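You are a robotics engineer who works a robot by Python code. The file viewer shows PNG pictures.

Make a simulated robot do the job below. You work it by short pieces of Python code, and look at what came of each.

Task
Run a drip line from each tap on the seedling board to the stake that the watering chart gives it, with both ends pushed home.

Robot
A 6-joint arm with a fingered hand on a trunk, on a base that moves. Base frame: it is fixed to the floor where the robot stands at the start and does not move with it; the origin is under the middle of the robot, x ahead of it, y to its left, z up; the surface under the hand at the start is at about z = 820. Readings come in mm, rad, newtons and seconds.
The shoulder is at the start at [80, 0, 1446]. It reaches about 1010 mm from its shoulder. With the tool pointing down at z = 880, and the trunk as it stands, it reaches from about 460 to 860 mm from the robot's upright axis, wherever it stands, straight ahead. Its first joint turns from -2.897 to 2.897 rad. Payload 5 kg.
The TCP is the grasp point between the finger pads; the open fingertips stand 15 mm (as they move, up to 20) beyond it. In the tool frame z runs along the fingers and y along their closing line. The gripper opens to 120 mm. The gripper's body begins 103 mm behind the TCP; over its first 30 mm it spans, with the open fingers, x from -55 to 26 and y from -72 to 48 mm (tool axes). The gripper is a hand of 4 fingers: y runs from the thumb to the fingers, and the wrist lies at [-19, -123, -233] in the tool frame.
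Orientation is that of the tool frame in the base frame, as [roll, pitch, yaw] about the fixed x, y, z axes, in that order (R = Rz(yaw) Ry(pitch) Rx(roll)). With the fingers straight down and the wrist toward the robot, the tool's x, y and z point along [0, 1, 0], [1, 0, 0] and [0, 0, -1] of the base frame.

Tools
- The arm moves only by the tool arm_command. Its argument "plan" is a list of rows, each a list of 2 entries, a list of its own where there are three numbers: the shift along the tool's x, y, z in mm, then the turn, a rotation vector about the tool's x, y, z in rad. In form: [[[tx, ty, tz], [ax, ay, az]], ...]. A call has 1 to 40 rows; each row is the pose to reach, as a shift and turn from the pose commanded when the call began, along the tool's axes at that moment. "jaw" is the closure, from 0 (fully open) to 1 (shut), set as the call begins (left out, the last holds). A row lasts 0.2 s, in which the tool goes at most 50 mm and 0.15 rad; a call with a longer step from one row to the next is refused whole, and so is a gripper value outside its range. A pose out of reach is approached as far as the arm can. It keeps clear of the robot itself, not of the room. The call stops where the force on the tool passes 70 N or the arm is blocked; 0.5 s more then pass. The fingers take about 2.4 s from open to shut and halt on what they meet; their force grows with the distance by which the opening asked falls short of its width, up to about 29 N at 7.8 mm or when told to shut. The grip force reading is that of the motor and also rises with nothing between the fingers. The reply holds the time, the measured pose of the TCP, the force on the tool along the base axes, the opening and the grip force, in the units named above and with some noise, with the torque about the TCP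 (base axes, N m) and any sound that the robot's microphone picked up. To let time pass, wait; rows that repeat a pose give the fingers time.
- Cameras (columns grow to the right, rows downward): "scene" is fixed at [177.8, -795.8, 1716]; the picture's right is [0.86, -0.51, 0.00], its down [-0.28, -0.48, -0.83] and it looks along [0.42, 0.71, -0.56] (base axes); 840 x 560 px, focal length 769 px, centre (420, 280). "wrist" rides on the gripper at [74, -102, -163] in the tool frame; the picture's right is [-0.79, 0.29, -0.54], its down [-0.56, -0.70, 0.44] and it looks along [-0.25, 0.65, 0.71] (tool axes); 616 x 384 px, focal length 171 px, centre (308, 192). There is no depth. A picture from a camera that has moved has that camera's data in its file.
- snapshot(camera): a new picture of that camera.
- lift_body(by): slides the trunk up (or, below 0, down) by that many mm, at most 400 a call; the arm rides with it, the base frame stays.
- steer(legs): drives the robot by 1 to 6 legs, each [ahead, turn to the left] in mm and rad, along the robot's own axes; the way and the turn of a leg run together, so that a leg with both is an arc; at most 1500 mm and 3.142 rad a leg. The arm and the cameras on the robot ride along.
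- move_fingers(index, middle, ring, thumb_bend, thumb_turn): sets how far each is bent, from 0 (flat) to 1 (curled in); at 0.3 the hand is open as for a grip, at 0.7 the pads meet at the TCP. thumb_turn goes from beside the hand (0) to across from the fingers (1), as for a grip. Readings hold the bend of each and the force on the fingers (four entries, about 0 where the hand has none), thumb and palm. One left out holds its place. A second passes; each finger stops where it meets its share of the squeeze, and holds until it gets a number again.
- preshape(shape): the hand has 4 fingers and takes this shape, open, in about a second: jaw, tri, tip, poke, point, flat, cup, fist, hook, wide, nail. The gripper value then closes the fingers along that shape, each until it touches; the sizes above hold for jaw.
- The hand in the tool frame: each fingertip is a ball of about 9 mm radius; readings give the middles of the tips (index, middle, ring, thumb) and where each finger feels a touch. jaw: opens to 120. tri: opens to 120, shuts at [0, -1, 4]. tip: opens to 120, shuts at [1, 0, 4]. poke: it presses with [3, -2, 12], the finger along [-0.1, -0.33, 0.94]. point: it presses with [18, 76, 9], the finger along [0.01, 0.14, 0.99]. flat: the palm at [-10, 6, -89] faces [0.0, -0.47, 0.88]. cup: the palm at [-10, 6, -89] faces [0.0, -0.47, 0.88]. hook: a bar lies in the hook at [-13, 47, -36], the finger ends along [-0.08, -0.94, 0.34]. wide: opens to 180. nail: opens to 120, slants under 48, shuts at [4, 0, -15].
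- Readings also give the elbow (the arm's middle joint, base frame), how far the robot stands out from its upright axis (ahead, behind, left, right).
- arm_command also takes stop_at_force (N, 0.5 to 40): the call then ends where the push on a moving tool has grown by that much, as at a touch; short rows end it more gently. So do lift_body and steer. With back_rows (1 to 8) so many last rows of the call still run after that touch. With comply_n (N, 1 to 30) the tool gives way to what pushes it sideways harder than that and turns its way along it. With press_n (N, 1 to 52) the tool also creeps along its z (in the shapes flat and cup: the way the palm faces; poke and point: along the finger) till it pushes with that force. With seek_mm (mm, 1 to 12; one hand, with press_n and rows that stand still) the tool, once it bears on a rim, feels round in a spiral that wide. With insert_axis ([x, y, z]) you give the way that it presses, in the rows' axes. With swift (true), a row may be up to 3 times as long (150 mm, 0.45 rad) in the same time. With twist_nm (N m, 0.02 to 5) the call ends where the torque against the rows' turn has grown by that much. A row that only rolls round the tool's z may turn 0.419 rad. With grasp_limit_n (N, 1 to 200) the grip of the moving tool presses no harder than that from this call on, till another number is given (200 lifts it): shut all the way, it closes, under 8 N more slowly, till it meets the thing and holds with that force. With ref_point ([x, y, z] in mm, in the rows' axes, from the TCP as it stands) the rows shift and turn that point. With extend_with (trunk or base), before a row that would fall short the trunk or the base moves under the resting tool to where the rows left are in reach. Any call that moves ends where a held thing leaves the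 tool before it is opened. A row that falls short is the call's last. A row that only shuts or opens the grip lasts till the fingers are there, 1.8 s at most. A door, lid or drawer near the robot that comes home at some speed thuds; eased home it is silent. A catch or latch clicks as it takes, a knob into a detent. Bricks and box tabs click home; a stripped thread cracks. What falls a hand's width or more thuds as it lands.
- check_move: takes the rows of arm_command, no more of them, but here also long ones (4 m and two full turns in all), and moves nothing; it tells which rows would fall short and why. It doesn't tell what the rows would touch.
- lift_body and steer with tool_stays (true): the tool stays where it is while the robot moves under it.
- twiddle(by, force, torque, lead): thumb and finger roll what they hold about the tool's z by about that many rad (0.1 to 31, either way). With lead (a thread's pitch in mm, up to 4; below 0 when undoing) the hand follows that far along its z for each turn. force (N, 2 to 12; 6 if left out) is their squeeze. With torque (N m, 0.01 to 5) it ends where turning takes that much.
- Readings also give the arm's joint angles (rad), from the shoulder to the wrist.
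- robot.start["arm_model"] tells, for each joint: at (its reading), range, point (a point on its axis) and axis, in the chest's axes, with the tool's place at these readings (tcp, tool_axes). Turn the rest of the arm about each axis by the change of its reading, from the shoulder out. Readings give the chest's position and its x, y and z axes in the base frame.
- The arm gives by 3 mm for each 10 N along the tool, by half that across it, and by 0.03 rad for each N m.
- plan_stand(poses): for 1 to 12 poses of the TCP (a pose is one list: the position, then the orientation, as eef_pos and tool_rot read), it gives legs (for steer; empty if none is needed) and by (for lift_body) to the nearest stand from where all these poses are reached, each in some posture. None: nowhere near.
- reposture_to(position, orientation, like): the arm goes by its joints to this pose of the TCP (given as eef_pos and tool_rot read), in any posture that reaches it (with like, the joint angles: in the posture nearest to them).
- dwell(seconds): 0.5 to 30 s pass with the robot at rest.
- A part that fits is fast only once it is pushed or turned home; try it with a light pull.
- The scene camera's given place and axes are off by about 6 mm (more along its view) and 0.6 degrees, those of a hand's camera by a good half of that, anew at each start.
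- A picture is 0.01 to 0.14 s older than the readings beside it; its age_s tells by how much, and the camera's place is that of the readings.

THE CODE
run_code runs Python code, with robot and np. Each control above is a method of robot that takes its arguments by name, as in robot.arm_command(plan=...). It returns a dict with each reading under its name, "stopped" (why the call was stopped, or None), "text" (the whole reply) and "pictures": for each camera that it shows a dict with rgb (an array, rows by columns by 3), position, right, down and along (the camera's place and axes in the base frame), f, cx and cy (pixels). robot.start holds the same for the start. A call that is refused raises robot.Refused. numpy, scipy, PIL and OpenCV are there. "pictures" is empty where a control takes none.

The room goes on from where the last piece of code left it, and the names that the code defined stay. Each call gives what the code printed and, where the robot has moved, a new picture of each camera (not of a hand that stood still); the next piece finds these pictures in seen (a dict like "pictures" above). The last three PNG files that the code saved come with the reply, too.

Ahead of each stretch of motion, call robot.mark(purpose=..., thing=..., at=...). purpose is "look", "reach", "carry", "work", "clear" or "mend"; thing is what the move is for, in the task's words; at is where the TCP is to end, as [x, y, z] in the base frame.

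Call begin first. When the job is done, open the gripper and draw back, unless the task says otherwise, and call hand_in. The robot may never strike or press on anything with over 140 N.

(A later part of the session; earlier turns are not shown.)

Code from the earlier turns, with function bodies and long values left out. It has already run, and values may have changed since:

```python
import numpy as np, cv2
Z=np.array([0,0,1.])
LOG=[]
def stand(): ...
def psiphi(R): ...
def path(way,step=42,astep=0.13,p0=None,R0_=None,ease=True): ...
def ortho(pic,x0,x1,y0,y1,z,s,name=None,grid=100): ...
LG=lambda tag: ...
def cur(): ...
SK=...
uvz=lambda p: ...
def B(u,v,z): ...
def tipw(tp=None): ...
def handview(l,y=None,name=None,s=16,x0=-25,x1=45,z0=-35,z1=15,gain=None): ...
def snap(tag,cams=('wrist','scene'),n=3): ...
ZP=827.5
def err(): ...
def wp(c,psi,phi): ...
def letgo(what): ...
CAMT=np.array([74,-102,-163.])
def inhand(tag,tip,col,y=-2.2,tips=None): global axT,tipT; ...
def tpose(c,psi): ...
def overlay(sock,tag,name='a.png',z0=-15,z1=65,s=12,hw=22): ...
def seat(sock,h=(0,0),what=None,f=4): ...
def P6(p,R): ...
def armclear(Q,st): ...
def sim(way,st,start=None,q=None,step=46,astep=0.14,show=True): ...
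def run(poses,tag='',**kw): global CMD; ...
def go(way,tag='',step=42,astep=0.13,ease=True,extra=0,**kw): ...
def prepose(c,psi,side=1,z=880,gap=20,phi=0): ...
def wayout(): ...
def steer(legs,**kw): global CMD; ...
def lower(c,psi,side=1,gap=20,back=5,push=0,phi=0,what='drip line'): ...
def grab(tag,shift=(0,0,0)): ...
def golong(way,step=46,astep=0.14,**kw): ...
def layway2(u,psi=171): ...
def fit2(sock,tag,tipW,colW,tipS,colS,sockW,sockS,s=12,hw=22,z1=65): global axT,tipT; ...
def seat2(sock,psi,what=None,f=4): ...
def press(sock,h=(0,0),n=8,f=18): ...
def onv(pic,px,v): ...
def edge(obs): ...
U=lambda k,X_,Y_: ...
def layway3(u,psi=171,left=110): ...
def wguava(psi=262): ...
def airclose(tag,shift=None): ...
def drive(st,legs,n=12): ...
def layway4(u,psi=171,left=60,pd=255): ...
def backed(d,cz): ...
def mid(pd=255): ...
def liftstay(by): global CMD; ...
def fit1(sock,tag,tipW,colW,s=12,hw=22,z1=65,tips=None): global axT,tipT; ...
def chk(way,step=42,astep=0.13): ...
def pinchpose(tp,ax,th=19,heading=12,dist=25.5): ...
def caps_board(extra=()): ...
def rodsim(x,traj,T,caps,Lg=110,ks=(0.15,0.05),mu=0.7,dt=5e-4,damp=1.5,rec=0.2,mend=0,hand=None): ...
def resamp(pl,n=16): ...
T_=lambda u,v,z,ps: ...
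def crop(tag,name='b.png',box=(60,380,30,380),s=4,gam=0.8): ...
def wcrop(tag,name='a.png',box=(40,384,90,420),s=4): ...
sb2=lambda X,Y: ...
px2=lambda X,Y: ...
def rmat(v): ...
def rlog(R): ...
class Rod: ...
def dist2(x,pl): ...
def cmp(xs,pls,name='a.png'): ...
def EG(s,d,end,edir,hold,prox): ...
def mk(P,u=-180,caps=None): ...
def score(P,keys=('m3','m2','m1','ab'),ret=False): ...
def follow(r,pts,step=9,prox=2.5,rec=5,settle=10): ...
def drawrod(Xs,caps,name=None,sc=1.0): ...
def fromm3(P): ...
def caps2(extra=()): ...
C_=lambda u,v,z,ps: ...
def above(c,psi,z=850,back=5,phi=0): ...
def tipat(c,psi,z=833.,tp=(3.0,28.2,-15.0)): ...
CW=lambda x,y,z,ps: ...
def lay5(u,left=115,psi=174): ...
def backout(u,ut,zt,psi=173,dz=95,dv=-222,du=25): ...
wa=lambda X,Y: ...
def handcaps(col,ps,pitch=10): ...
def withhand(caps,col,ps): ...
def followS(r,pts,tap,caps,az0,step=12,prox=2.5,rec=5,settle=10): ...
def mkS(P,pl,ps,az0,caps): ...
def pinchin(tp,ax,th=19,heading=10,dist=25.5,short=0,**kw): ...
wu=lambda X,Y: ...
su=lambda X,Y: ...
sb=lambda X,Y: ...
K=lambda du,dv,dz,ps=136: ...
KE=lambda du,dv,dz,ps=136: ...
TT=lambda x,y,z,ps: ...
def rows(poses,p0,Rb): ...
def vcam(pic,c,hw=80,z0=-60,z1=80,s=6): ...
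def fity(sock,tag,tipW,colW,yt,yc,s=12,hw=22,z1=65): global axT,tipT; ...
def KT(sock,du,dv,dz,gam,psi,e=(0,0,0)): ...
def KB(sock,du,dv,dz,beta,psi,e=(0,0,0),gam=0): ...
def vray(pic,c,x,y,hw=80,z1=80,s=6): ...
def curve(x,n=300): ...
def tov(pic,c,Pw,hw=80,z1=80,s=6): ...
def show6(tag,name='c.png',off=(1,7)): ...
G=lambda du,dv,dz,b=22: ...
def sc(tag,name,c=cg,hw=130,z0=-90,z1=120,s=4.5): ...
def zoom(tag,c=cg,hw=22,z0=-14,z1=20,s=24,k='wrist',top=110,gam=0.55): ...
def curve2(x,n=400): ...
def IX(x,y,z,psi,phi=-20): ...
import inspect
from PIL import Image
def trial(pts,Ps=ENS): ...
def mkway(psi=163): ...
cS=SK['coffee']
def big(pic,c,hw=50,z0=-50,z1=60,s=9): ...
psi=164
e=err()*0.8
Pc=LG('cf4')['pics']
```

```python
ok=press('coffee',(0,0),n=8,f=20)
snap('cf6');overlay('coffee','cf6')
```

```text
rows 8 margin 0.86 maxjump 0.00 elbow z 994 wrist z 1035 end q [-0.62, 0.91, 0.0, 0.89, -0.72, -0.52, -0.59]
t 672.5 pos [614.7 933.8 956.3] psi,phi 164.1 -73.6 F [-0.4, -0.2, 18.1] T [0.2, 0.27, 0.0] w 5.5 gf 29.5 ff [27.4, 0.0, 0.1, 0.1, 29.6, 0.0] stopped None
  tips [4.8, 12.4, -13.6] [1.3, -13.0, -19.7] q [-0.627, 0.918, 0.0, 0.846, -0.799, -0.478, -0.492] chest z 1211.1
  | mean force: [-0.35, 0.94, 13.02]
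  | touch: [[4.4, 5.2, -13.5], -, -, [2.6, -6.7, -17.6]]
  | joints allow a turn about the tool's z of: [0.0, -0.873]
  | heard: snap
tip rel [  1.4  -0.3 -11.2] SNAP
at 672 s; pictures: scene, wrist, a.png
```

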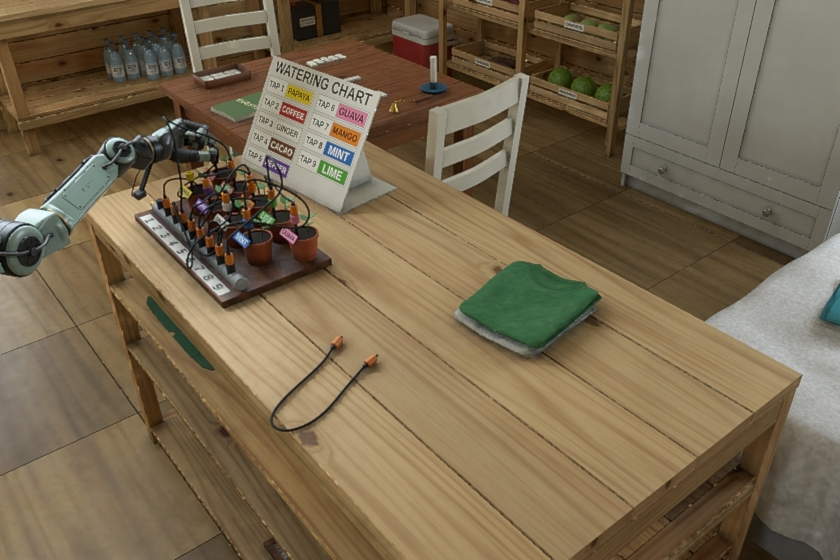

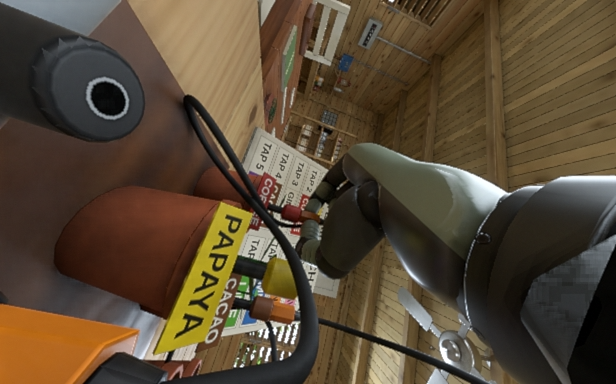

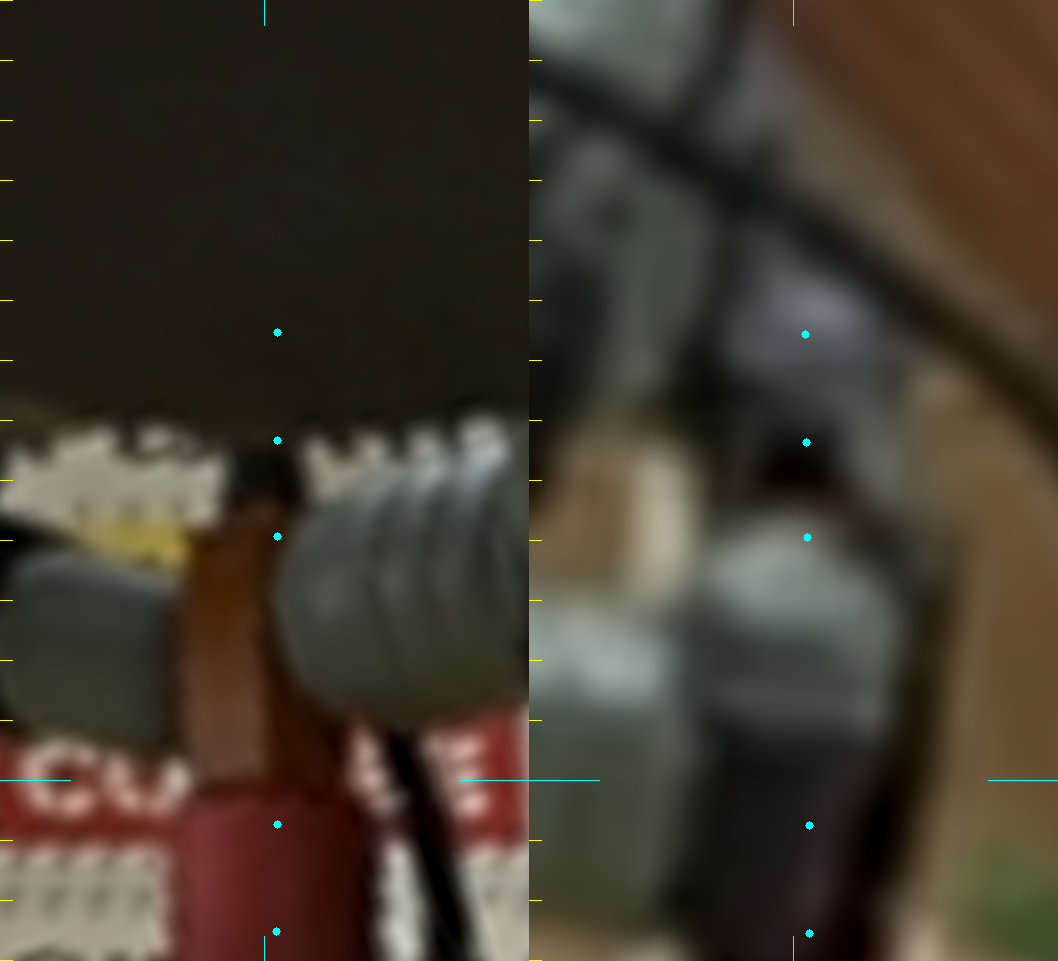

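```python
letgo('drip line 2 at the coffee stake')
snap('cf7');Pc=LG('cf7')['pics']
Image.fromarray(np.hstack([big(Pc['wrist'],cS,40,-40,50,7),big(Pc['scene'],cS,40,-40,50,7)])).save('b.png')
ortho(Pc['scene'],540,680,140,310,ZP,6,grid=10,name='a.png') if 'name' in inspect.signature(ortho).parameters else None
```

```text
t 673.4 pos [614.  933.4 957.1] psi,phi 164.0 -73.4 F [-2.7, -1.0, 3.8] T [0.03, 0.11, 0.01] w 5.5 gf 29.4 ff [28.0, 0.0, 0.1, 0.0, 31.3, 0.0] stopped None
  tips [5.0, 11.4, -13.2] [1.6, -14.2, -18.8] q [-0.627, 0.916, 0.0, 0.866, -0.768, -0.497, -0.531] chest z 1210.9
  | mean force: [-2.0, -0.53, 9.54]
  | touch: [[4.8, 5.2, -14.0], -, -, [3.3, -7.2, -18.4]]
  | joints allow a turn about the tool's z of: [0.0, -0.873]
t 675.3 pos [613.8 933.6 957.2] psi,phi 164.0 -73.4 F [0.4, 0.1, 0.3] T [-0.01, -0.03, 0.02] w 28.6 gf 0.0 ff [0.0, 0.1, 0.0, 0.0, 0.0, 0.0] stopped None
  tips [4.4, 23.0, -15.3] [3.0, -23.7, -16.0] q [-0.628, 0.913, 0.0, 0.873, -0.766, -0.499, -0.534] chest z 1211.1
  | mean force: [-0.26, -0.23, 0.51]
  | joints allow a turn about the tool's z of: [0.0, -0.873]
at 675 s; pictures: scene, wrist, b.png, a.png
```

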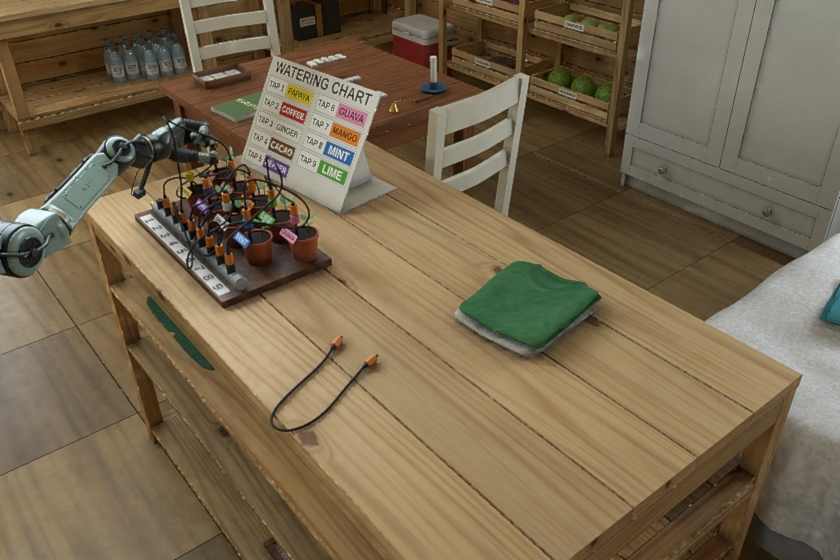

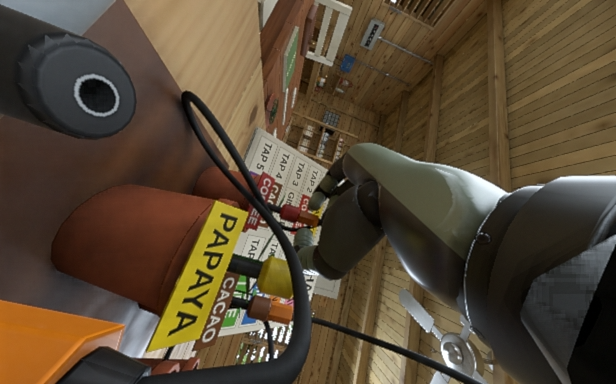

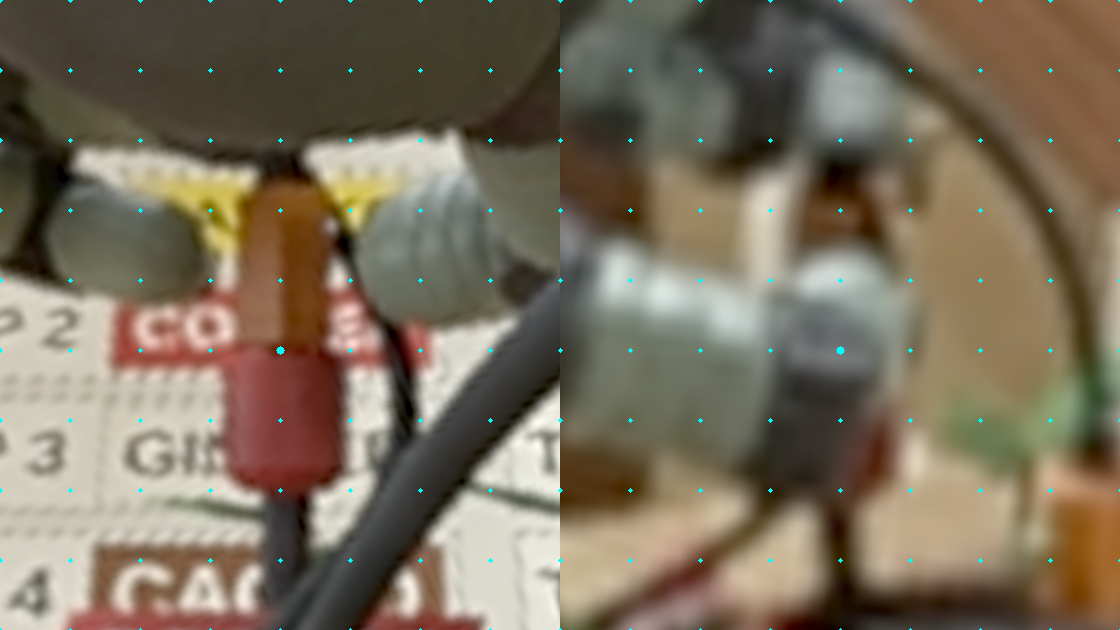

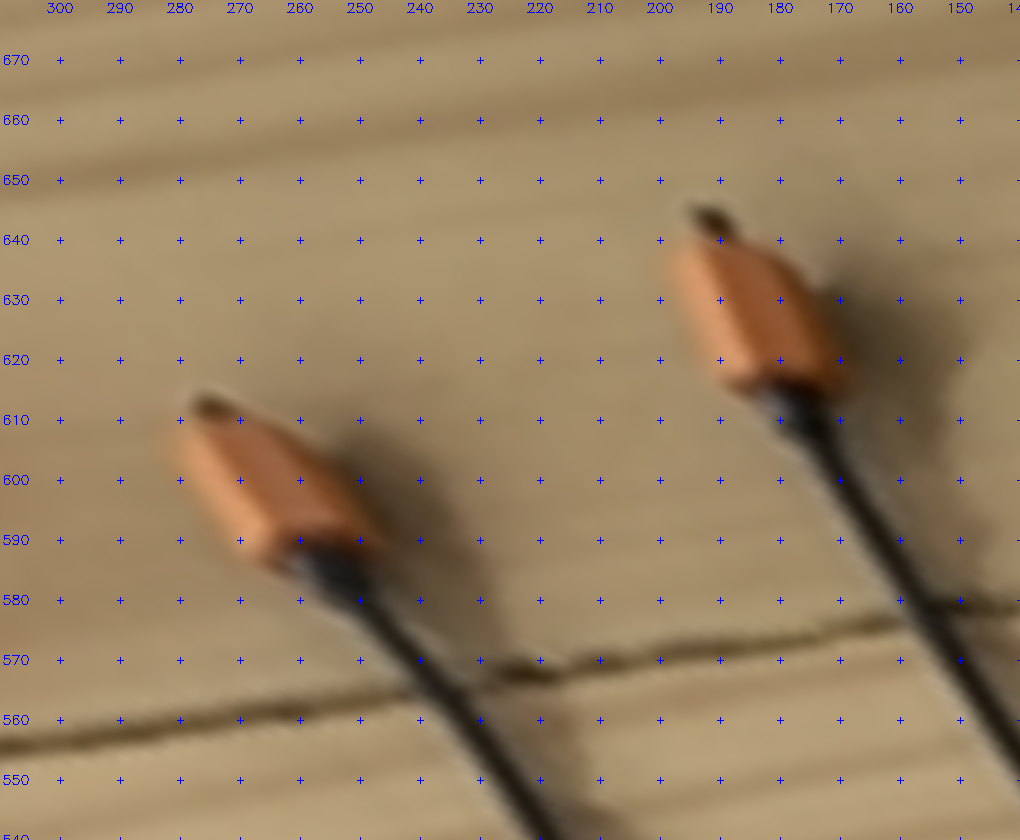

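```python
p0,Rc=cur();cL=np.array([598.,265.,ZP]);psL=37
way=[(p0-34*Rc[:,2]+6*Z,Rc),wp(B(-385,50,1030),160,-75),wp(B(-345,-70,1050),150,-78),wp(B(-240,-135,1035),134,-76),wp(B(0,-130,1000),118,-58),wp([505,400,945],84,-28),wp([582,290,890],47,-5),above(cL,psL,852)]
t=sim(way,stand(),step=42,astep=0.13);chk(way)
for p,R in path(way,42,0.13)[::2]:
    print('tcp',uvz(p).round(0),'cam',uvz(p+R@CAMT).round(0),'thumb',uvz(p+R@np.array([3,-58,-20.])).round(0),'wrist',uvz(p+R@np.array([-19,-123,-233.])).round(0))
```

```text
rows 30 margin 0.19 maxjump 0.17 elbow z 853 wrist z 1036 end q [0.21, 0.81, 0.0, 1.26, -0.47, -1.6, 0.72]
   clearance 51 [-340. -101. 1036.]
every row is in reach
fingertips at the last pose, as now bent (base frame): [[612.0, 241.0, 867.0], [584.0, 253.0, 906.0], [564.0, 243.0, 917.0], [583.0, 277.0, 867.0]]
tcp [-374.  152.  967.] cam [-356.  -50.  930.] thumb [-329.  110.  962.] wrist [-340. -101. 1036.]
tcp [-382.   86. 1017.] cam [-370. -117.  985.] thumb [-339.   42. 1017.] wrist [-366. -167. 1093.]
tcp [-376.    9. 1043.] cam [-379. -195. 1012.] thumb [-336.  -38. 1046.] wrist [-386. -244. 1119.]
tcp [-339.  -65. 1052.] cam [-368. -265. 1013.] thumb [-306. -117. 1053.] wrist [-382. -317. 1119.]
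tcp [-274. -115. 1043.] cam [-340. -306. 1007.] thumb [-251. -172. 1045.] wrist [-364. -353. 1113.]
tcp [-194. -132. 1031.] cam [-286. -314. 1005.] thumb [-179. -192. 1033.] wrist [-309. -355. 1113.]
tcp [-111. -134. 1020.] cam [-220. -309. 1010.] thumb [-101. -195. 1024.] wrist [-236. -344. 1122.]
tcp [ -29. -130. 1007.] cam [-152. -295. 1018.] thumb [ -23. -191. 1014.] wrist [-160. -321. 1133.]
tcp [  44. -109.  988.] cam [-100. -251. 1028.] thumb [  41. -170.  997.] wrist [ -93. -271. 1145.]
tcp [ 91. -70. 969.] cam [ -67. -182. 1039.] thumb [  79. -129.  981.] wrist [ -44. -202. 1153.]
tcp [133. -29. 951.] cam [ -30. -110. 1047.] thumb [112. -85. 965.] wrist [   7. -137. 1156.]
tcp [179.   2. 930.] cam [  19.  -49. 1049.] thumb [149. -49. 947.] wrist [  65.  -87. 1151.]
tcp [219.  24. 913.] cam [  67.   -1. 1050.] thumb [181. -21. 932.] wrist [ 115.  -57. 1143.]
tcp [256.  41. 894.] cam [ 115.   37. 1045.] thumb [210.   4. 914.] wrist [ 158.  -36. 1128.]
tcp [293.  53. 862.] cam [ 166.   65. 1023.] thumb [242.  25. 882.] wrist [ 196.  -23. 1095.]
at 675 s; pictures: scene, wrist
```

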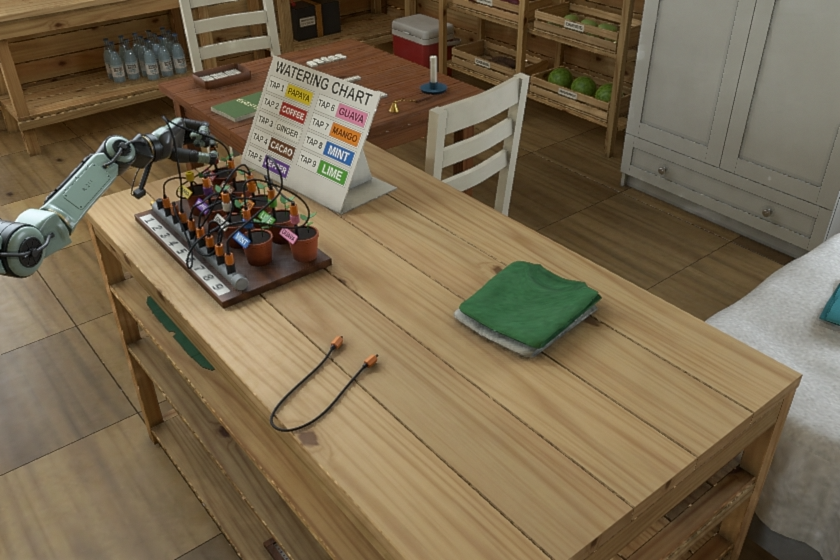

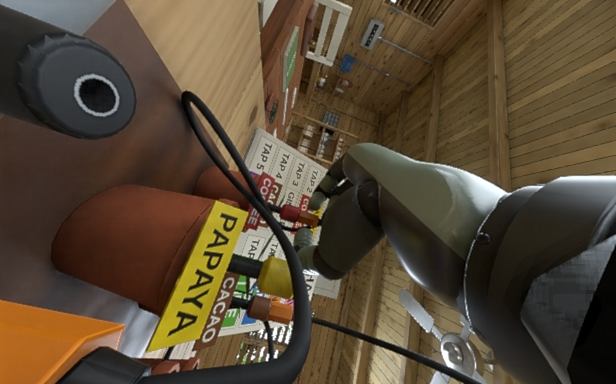

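```python
go(way[:2],step=30,ease=True) if False else None
robot.mark(purpose='reach',thing='end of the last drip line (for tap 1)',at=[float(v) for v in way[-1][0]])
go(way,tag='a1',step=42)
snap('a1b');Pc=LG('a1b')['pics']
ortho(Pc['wrist'],555,640,225,310,ZP,11,grid=10,name='a.png')
Image.fromarray(vcam(Pc['scene'],B(-300,70,930),hw=180,z0=-130,z1=210,s=3)).save('b.png')
```

```text
rows 30 margin 0.19 maxjump 0.17 elbow z 853 wrist z 1036 end q [0.21, 0.81, 0.0, 1.26, -0.47, -1.6, 0.72]
t 681.7 pos [595.3 256.2 852.8] psi,phi 36.9 0.1 F [0.0, -0.6, -0.2] T [0.0, -0.01, 0.02] w 27.9 gf 0.0 ff [0.1, 0.1, 0.0, 0.0, 0.1, 0.0] stopped None
  tips [4.4, 23.0, -15.3] [2.8, -22.7, -15.8] q [0.209, 0.815, 0.0, 1.243, -0.463, -1.59, 0.721] chest z 1211.1
  | joints allow a turn about the tool's z of: [0.873, -1.92]
  err [ 3.1 -1.9  0.8] [0.1 0.1 0.1]
at 682 s; pictures: scene, wrist, a.png, b.png
```

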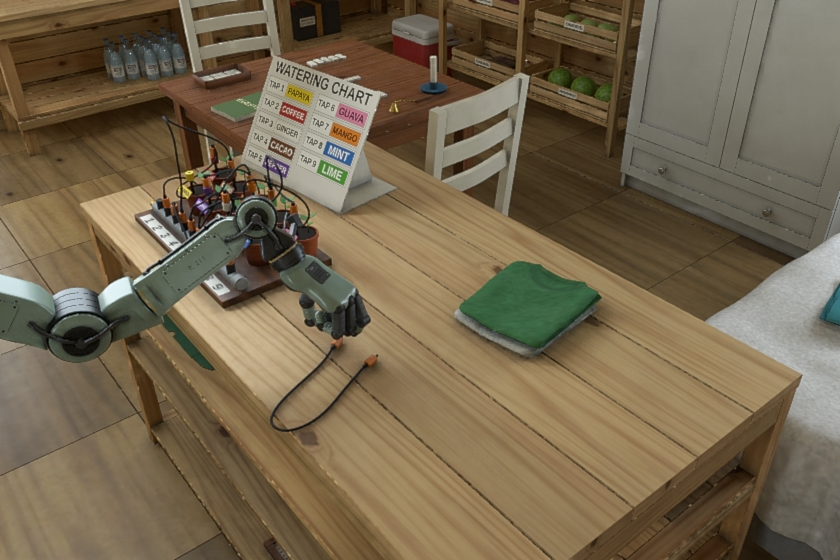

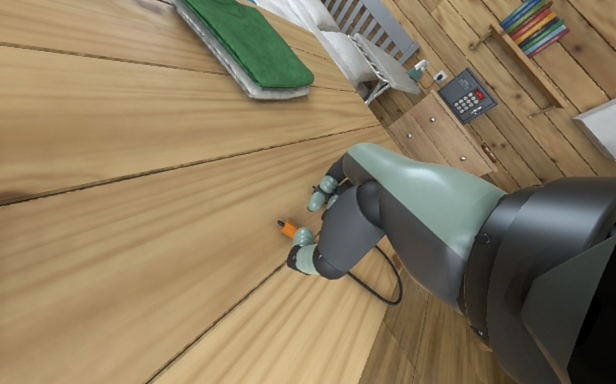

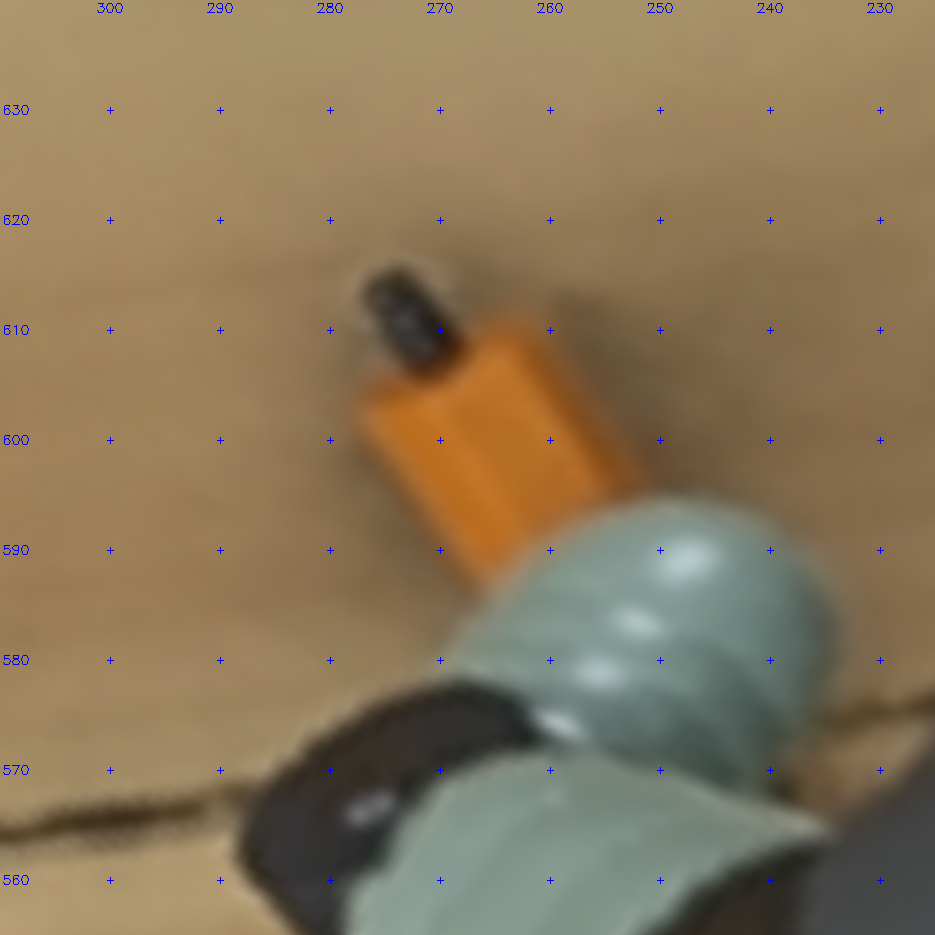

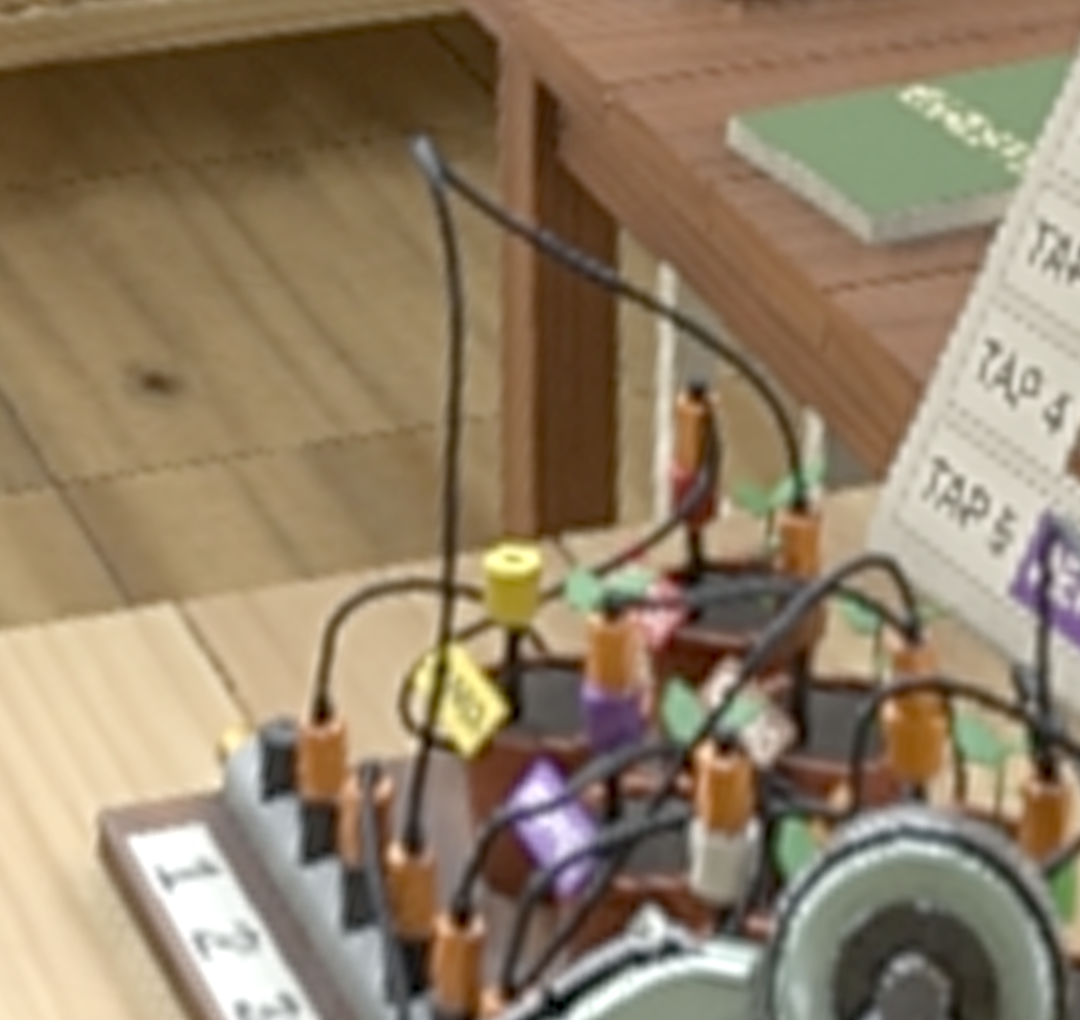

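```python
for t_ in ['a2','a2b','g2L','up2','up2b','up2c','t2a','t2b','t2c','t2d','t2e','hg2']:
    l=LG(t_);print(t_,l['pos'],uvz(l['pos']).round(0),np.round(psiphi(l['R']),1))
i=[k for k,l in enumerate(LOG) if l.get('tag')=='a2b'][-1]
for l in LOG[i:i+22]: print(repr(l.get('tag')),l['pos'],uvz(l['pos']).round(0),np.round(psiphi(l['R']),1))
```

```text
a2 [731.  255.4 852.8] [324. 192. 853.] [81.7 -0.2]
a2b [730.6 253.  813.6] [326. 191. 814.] [83.4 -0.3]
g2L [728.4 255.  848.2] [324. 189. 848.] [84.  -0.2]
up2 [ 735.8  243.5 1296.4] [ 336.  195. 1296.] [214.6 -84.9]
up2b [ 540.1  217.8 1295.9] [ 334.   -2. 1296.] [214.8 -84.9]
up2c [ 539.9  217.7 1295.6] [ 334.   -3. 1296.] [214.7 -84.9]
t2a [460.5 861.9 923.2] [-315.    8.  923.] [174.1 -85.5]
t2b [458.7 860.5 911.8] [-313.    6.  912.] [173.5 -84.9]
t2c [459.1 860.6 908.4] [-313.    7.  908.] [173.6 -85.1]
t2d [460.  863.4 900.1] [-316.    8.  900.] [173.6 -85.3]
t2e [460.3 861.6 896.3] [-314.    8.  896.] [173.9 -85.3]
hg2 [224.6 894.9 732. ] [-380. -221.  732.] [182.8 -73.4]
'a2b' [730.6 253.  813.6] [326. 191. 814.] [83.4 -0.3]
'g2L' [728.4 255.  848.2] [324. 189. 848.] [84.  -0.2]
'up2' [ 735.8  243.5 1296.4] [ 336.  195. 1296.] [214.6 -84.9]
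'up2b' [ 540.1  217.8 1295.9] [ 334.   -2. 1296.] [214.8 -84.9]
'up2c' [ 539.9  217.7 1295.6] [ 334.   -3. 1296.] [214.7 -84.9]
't2a' [460.5 861.9 923.2] [-315.    8.  923.] [174.1 -85.5]
't2b' [458.7 860.5 911.8] [-313.    6.  912.] [173.5 -84.9]
't2c' [459.1 860.6 908.4] [-313.    7.  908.] [173.6 -85.1]
't2d' [460.  863.4 900.1] [-316.    8.  900.] [173.6 -85.3]
't2e' [460.3 861.6 896.3] [-314.    8.  896.] [173.9 -85.3]
'hg2' [224.6 894.9 732. ] [-380. -221.  732.] [182.8 -73.4]
'n0' [224.6 894.9 732. ] [-380. -221.  732.] [182.8 -73.4]
'hg2b' [282.  960.1 676.5] [-437. -155.  677.] [182.  -70.9]
'hg2c' [309.7 960.6 666. ] [-433. -127.  666.] [182. -71.]
'hg2d' [309.4 960.4 666.1] [-433. -128.  666.] [181.9 -70.9]
'cf1' [615.  933.4 979.5] [-364.  171.  980.] [163.2 -70.8]
'cf2' [615.5 950.9 969. ] [-381.  174.  969.] [164.  -69.8]
'cf3' [614.7 915.3 963.9] [-346.  168.  964.] [164.  -69.8]
'cf4' [613.1 933.8 969.1] [-365.  169.  969.] [163.9 -69.8]
'cf5' [614.5 932.8 964.2] [-363.  171.  964.] [164.3 -73.2]
'cf6' [614.5 933.3 954.9] [-364.  171.  955.] [164.  -73.6]
'cf7' [614.2 934.  957.4] [-365.  170.  957.] [164.  -73.4]
at 682 s; pictures: none, as the robot has not moved
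```

```python
psL=35.5;cL=np.array([597.6,263.1,ZP]);e=err()*[1,1,0]*0.8
p,R=above(cL,psL,811);p=p-e
robot.mark(purpose='reach',thing='end of the last drip line (for tap 1)',at=[float(v) for v in p])
go([(p+22*Z,R),(p,R)],step=12,astep=0.05,stop_at_force=3,ease=False)
snap('a1c',cams=('wrist',));handview(LG('a1c'),y=-2.2,name='a.png')
Image.fromarray(ortho(LG('a1c')['pics']['wrist'],555,640,225,310,ZP,9,grid=10)).save('b.png')
print(cur()[0]-above(cL,psL,813.6)[0])
```

```text
rows 4 margin 0.42 maxjump 0.02 elbow z 944 wrist z 1044 end q [0.2, 0.76, 0.0, 1.22, -0.48, -1.53, 0.78]
t 684.1 pos [592.3 256.2 813.6] psi,phi 35.6 -0.0 F [-0.6, 0.0, -0.6] T [-0.02, 0.0, 0.06] w 24.9 gf 7.5 ff [0.1, 0.0, 0.1, 0.0, 0.0, 0.0] stopped stopped in row 4: the force on the tool changed by as much as was asked; the commanded pose now lies on the row's line, as far along as the tool got
  tips [3.1, 19.1, -16.7] [3.2, -19.7, -17.7] q [0.208, 0.775, 0.0, 1.201, -0.476, -1.529, 0.777] chest z 1211.1
  | joints allow a turn about the tool's z of: [0.698, -1.92]
  | stopped in row 4: the force on the tool changed by as much as was asked; the commanded pose now lies on the row's line, as far along as the tool got
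hand view y -2.2 x=X/16+-25 z=Y/16+-35
[-0.2 -1.   0.8]
at 684 s; pictures: scene, wrist, a.png, b.png
```

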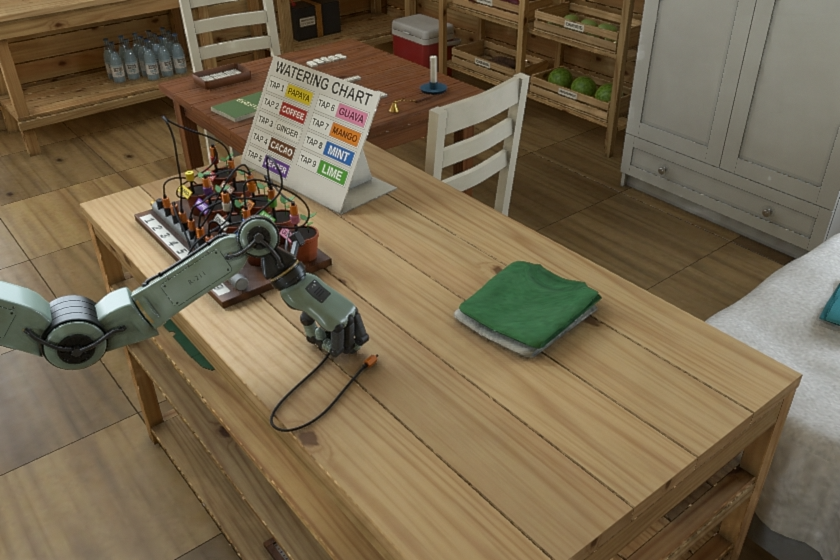

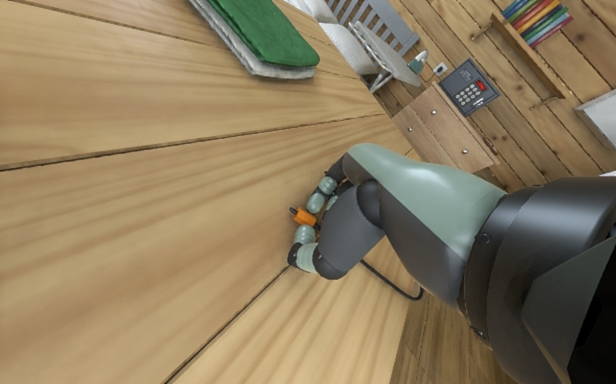

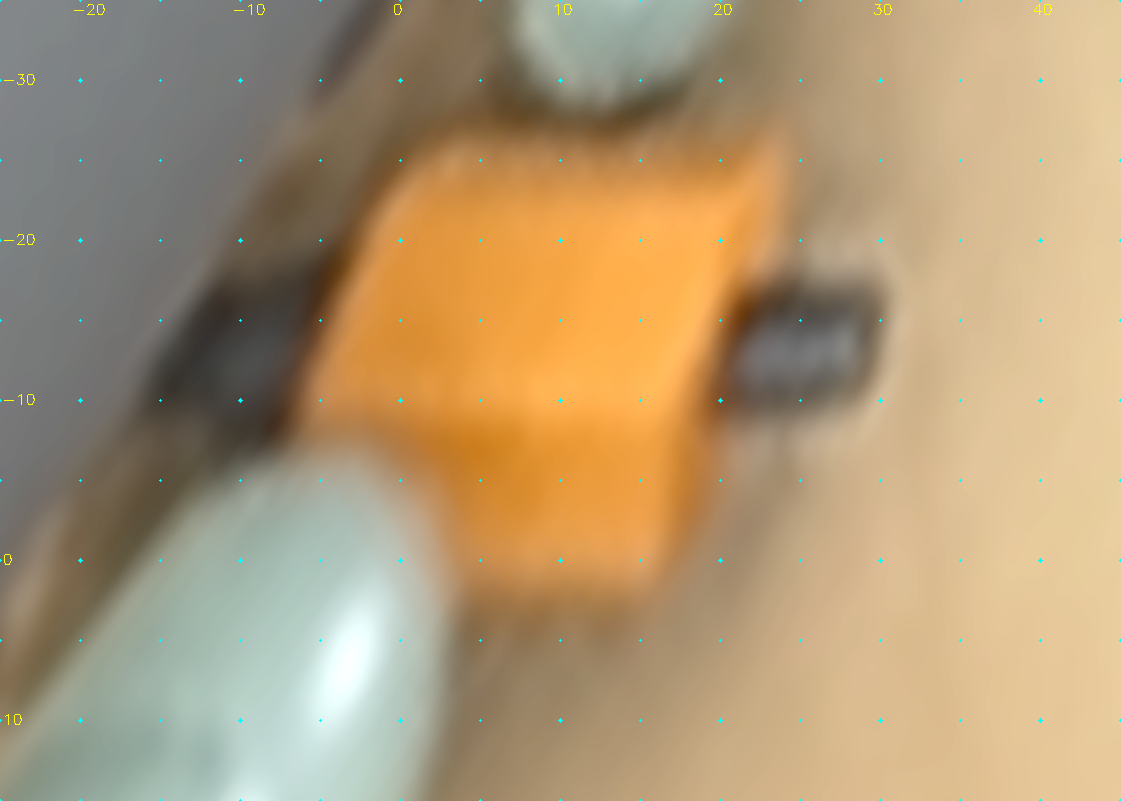

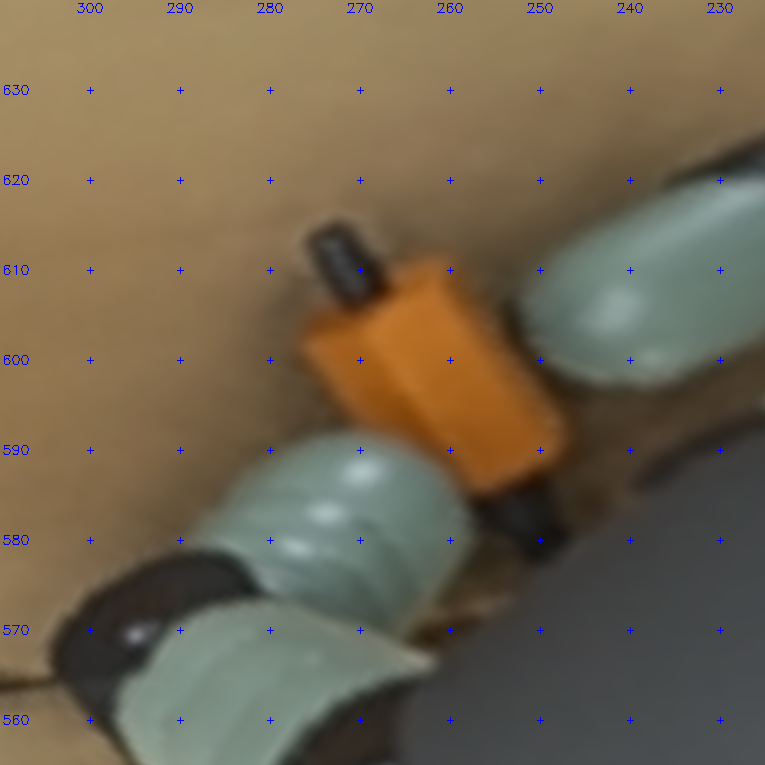

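```python
grab('g1L')
print(LG('g1L')['tips'])
```

```text
rows 2 margin 0.47 maxjump 0.01 elbow z 947 wrist z 1048 end q [0.21, 0.77, 0.0, 1.21, -0.48, -1.53, 0.77]
t 686.1 pos [592.2 256.1 813.5] psi,phi 35.6 0.1 F [-0.3, -0.5, 3.2] T [0.01, -0.05, 0.03] w 11.3 gf 5.1 ff [6.3, 0.0, 0.1, 0.0, 4.2, 0.0] stopped None
  tips [4.6, 12.9, -14.2] [4.0, -17.0, -17.0] q [0.208, 0.775, 0.0, 1.203, -0.476, -1.525, 0.777] chest z 1211.1
  | mean force: [0.55, -0.44, 2.68]
  | touch: [[6.1, 7.4, -11.6], -, -, [3.7, -8.0, -15.7]]
  | joints allow a turn about the tool's z of: [0.698, -1.92]
t 686.8 pos [592.3 256.3 813.2] psi,phi 35.6 0.3 F [0.1, 1.6, 4.6] T [-0.02, -0.1, 0.03] w 10.5 gf 28.9 ff [28.9, 0.1, 0.0, 0.1, 25.2, 0.0] stopped None
  tips [6.7, 11.1, -15.1] [1.7, -13.5, -18.5] q [0.208, 0.773, 0.0, 1.203, -0.476, -1.525, 0.778] chest z 1211.1
  | mean force: [-0.26, -0.37, 3.58]
  | touch: [[6.3, 8.2, -12.9], -, -, [3.2, -6.7, -18.8]]
  | joints allow a turn about the tool's z of: [0.698, -1.92]
rows 4 margin 0.41 maxjump 0.02 elbow z 948 wrist z 1052 end q [0.21, 0.81, 0.0, 1.25, -0.47, -1.59, 0.74]
t 688.0 pos [591.8 256.  846.7] psi,phi 35.6 0.2 F [0.6, 0.5, -1.4] T [0.0, 0.0, 0.01] w 8.6 gf 28.8 ff [24.4, 0.1, 0.1, 0.0, 24.5, 0.1] stopped None
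  tips [4.2, 12.0, -14.8] [1.7, -13.5, -18.5] q [0.206, 0.805, 0.0, 1.246, -0.476, -1.593, 0.744] chest z 1211.1
  | touch: [[4.1, 7.0, -14.7], -, -, [3.3, -6.4, -19.5]]
  | joints allow a turn about the tool's z of: [0.873, -1.92]
  err [-0.5 -0.3 -1.5] [ 0.1 -0.1 -0. ]
hand view y -2.2 x=X/16+-25 z=Y/16+-35
[[  4.2  12.  -14.8]
 [-10.8  -3.1 -69. ]
 [-33.7  -5.1 -76.4]
 [  1.7 -13.5 -18.5]]
at 688 s; pictures: scene, wrist, a.png
```

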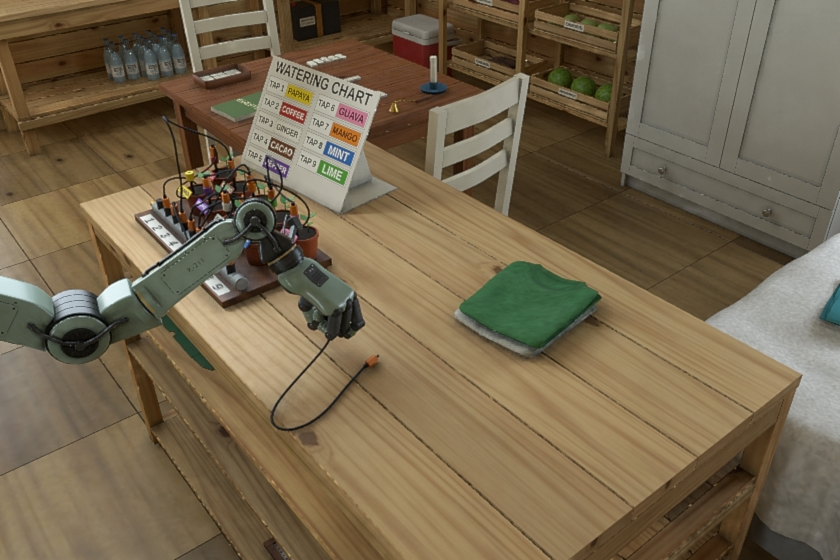

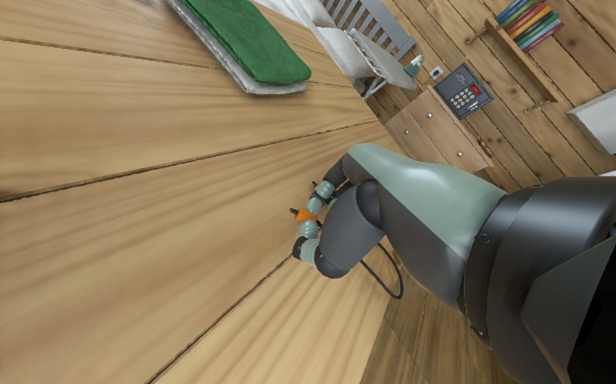

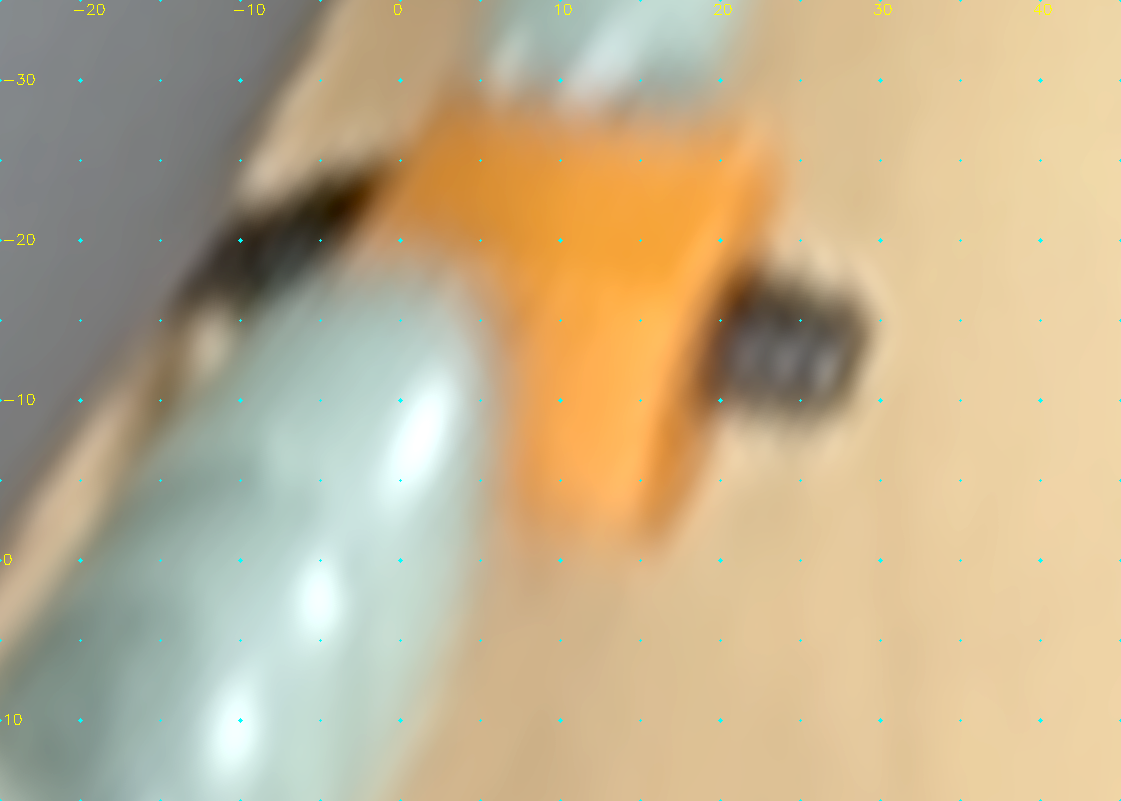

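```python
inhand('g1L',(28.6,-12.8),(-10,-17.5))
tipT=np.array([29.0,-2.4,-13.0]);axT=np.array([1,-0.05,0.08]);axT/=np.linalg.norm(axT)
l=LG('t2b');print('line 2 at tap: tip in tool',l['R'].T@(SK['tap2']+[0,0,0]-l['pos']))
up=[wp([600,262,915],48,-2),wp([580,290,985],100,-16),wp([556,325,1070],155,-42),wp([540,360,1185],196,-68),CW(535,385,1310,222)]
t=sim(up,stand(),step=42,astep=0.13);chk(up)
print(uvz(np.array([430,110,822.])))
for left in (55,15):
    w2=[C_(20,-185,1290,246)]+layway4(-360,psi=174,left=left,pd=253)
    t2=sim(w2,stand(),start=up[-1],q=t['Q'][-1],step=42,astep=0.13)
```

```text
tip [ 29.2  -3.6 -14.8] collar [-12.    0.3 -13.9] axis [0.995, -0.094, -0.022] pitch -1.3 side -5.4 tip-pinch 26.3
line 2 at tap: tip in tool [31.4 -0.6 -3.7]
rows 29 margin 0.22 maxjump 0.15 elbow z 965 wrist z 1103 end q [0.52, 1.19, 0.0, 1.25, 1.71, -1.73, -2.18]
   clearance 127 [ 188. -108. 1063.]
every row is in reach
fingertips at the last pose, as now bent (base frame): [[527.0, 396.0, 1292.0], [499.0, 349.0, 1312.0], [496.0, 343.0, 1336.0], [541.0, 375.0, 1294.0]]
[ 425.8 -126.4  822. ]
rows 32 margin 0.20 maxjump 0.30 elbow z 843 wrist z 955 end q [-0.74, 0.44, 0.0, 1.52, -0.67, -0.53, -0.88]
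   clearance 121 [-292. -239.  955.]
rows 32 margin 0.20 maxjump 0.29 elbow z 838 wrist z 955 end q [-0.74, 0.44, 0.0, 1.52, -0.67, -0.53, -0.88]
   clearance 121 [-292. -239.  955.]
at 688 s; pictures: scene, wrist
```

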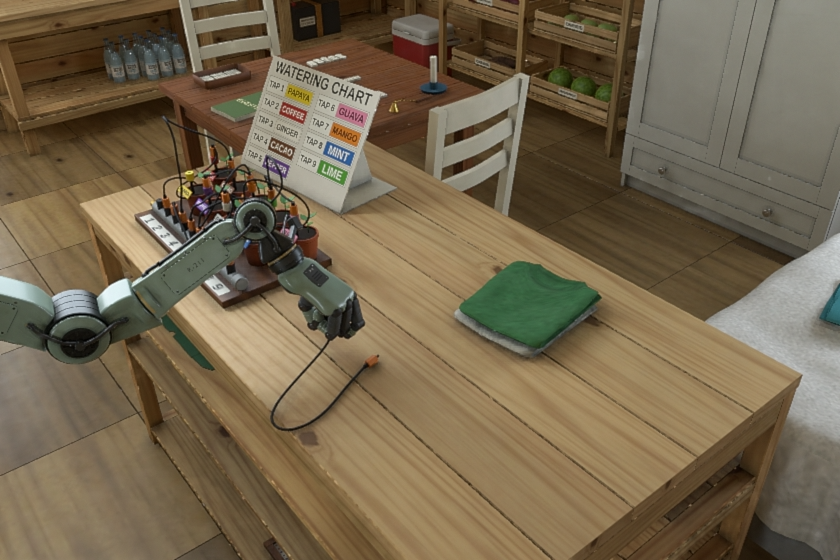

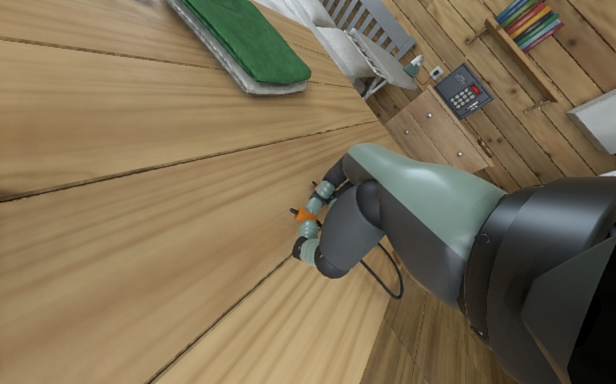

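```python
tipT=np.array([29.5,-2.2,-9.0])
up=[wp([600,262,915],48,-2),wp([580,290,985],100,-16),wp([556,325,1070],155,-42),wp([540,360,1185],196,-68),CW(535,385,1310,222)]
robot.mark(purpose='carry',thing='last drip line to tap 1',at=[float(v) for v in tpose(B(-360,0,880.8+14),174)[0]])
go(up,tag='up1',jaw=1,grasp_limit_n=200)
snap('up1b');handview(LG('up1b'),y=-2.2,name='a.png')
crop('up1b','b.png',box=(0,460,120,520),s=2)
```

```text
rows 29 margin 0.22 maxjump 0.15 elbow z 964 wrist z 1103 end q [0.53, 1.18, 0.0, 1.26, 1.72, -1.73, -2.17]
t 694.3 pos [ 544.   393.7 1296.3] psi,phi 221.9 -85.0 F [0.8, 0.8, -0.1] T [-0.05, -0.02, 0.02] w 8.2 gf 29.0 ff [24.5, 0.1, 0.0, 0.0, 24.5, 0.1] stopped None
  tips [4.2, 12.0, -14.8] [2.6, -14.1, -16.8] q [0.525, 1.185, 0.0, 1.258, 1.71, -1.737, -2.168] chest z 1211.1
  | touch: [[4.6, 6.6, -14.8], -, -, [4.7, -6.9, -18.7]]
  | joints allow a turn about the tool's z of: [3.84, -0.698]
  err [ 1.1  0.6 -1.5] [0.1 0.4 0.2]
hand view y -2.2 x=X/16+-25 z=Y/16+-35
at 695 s; pictures: scene, wrist, a.png, b.png
```

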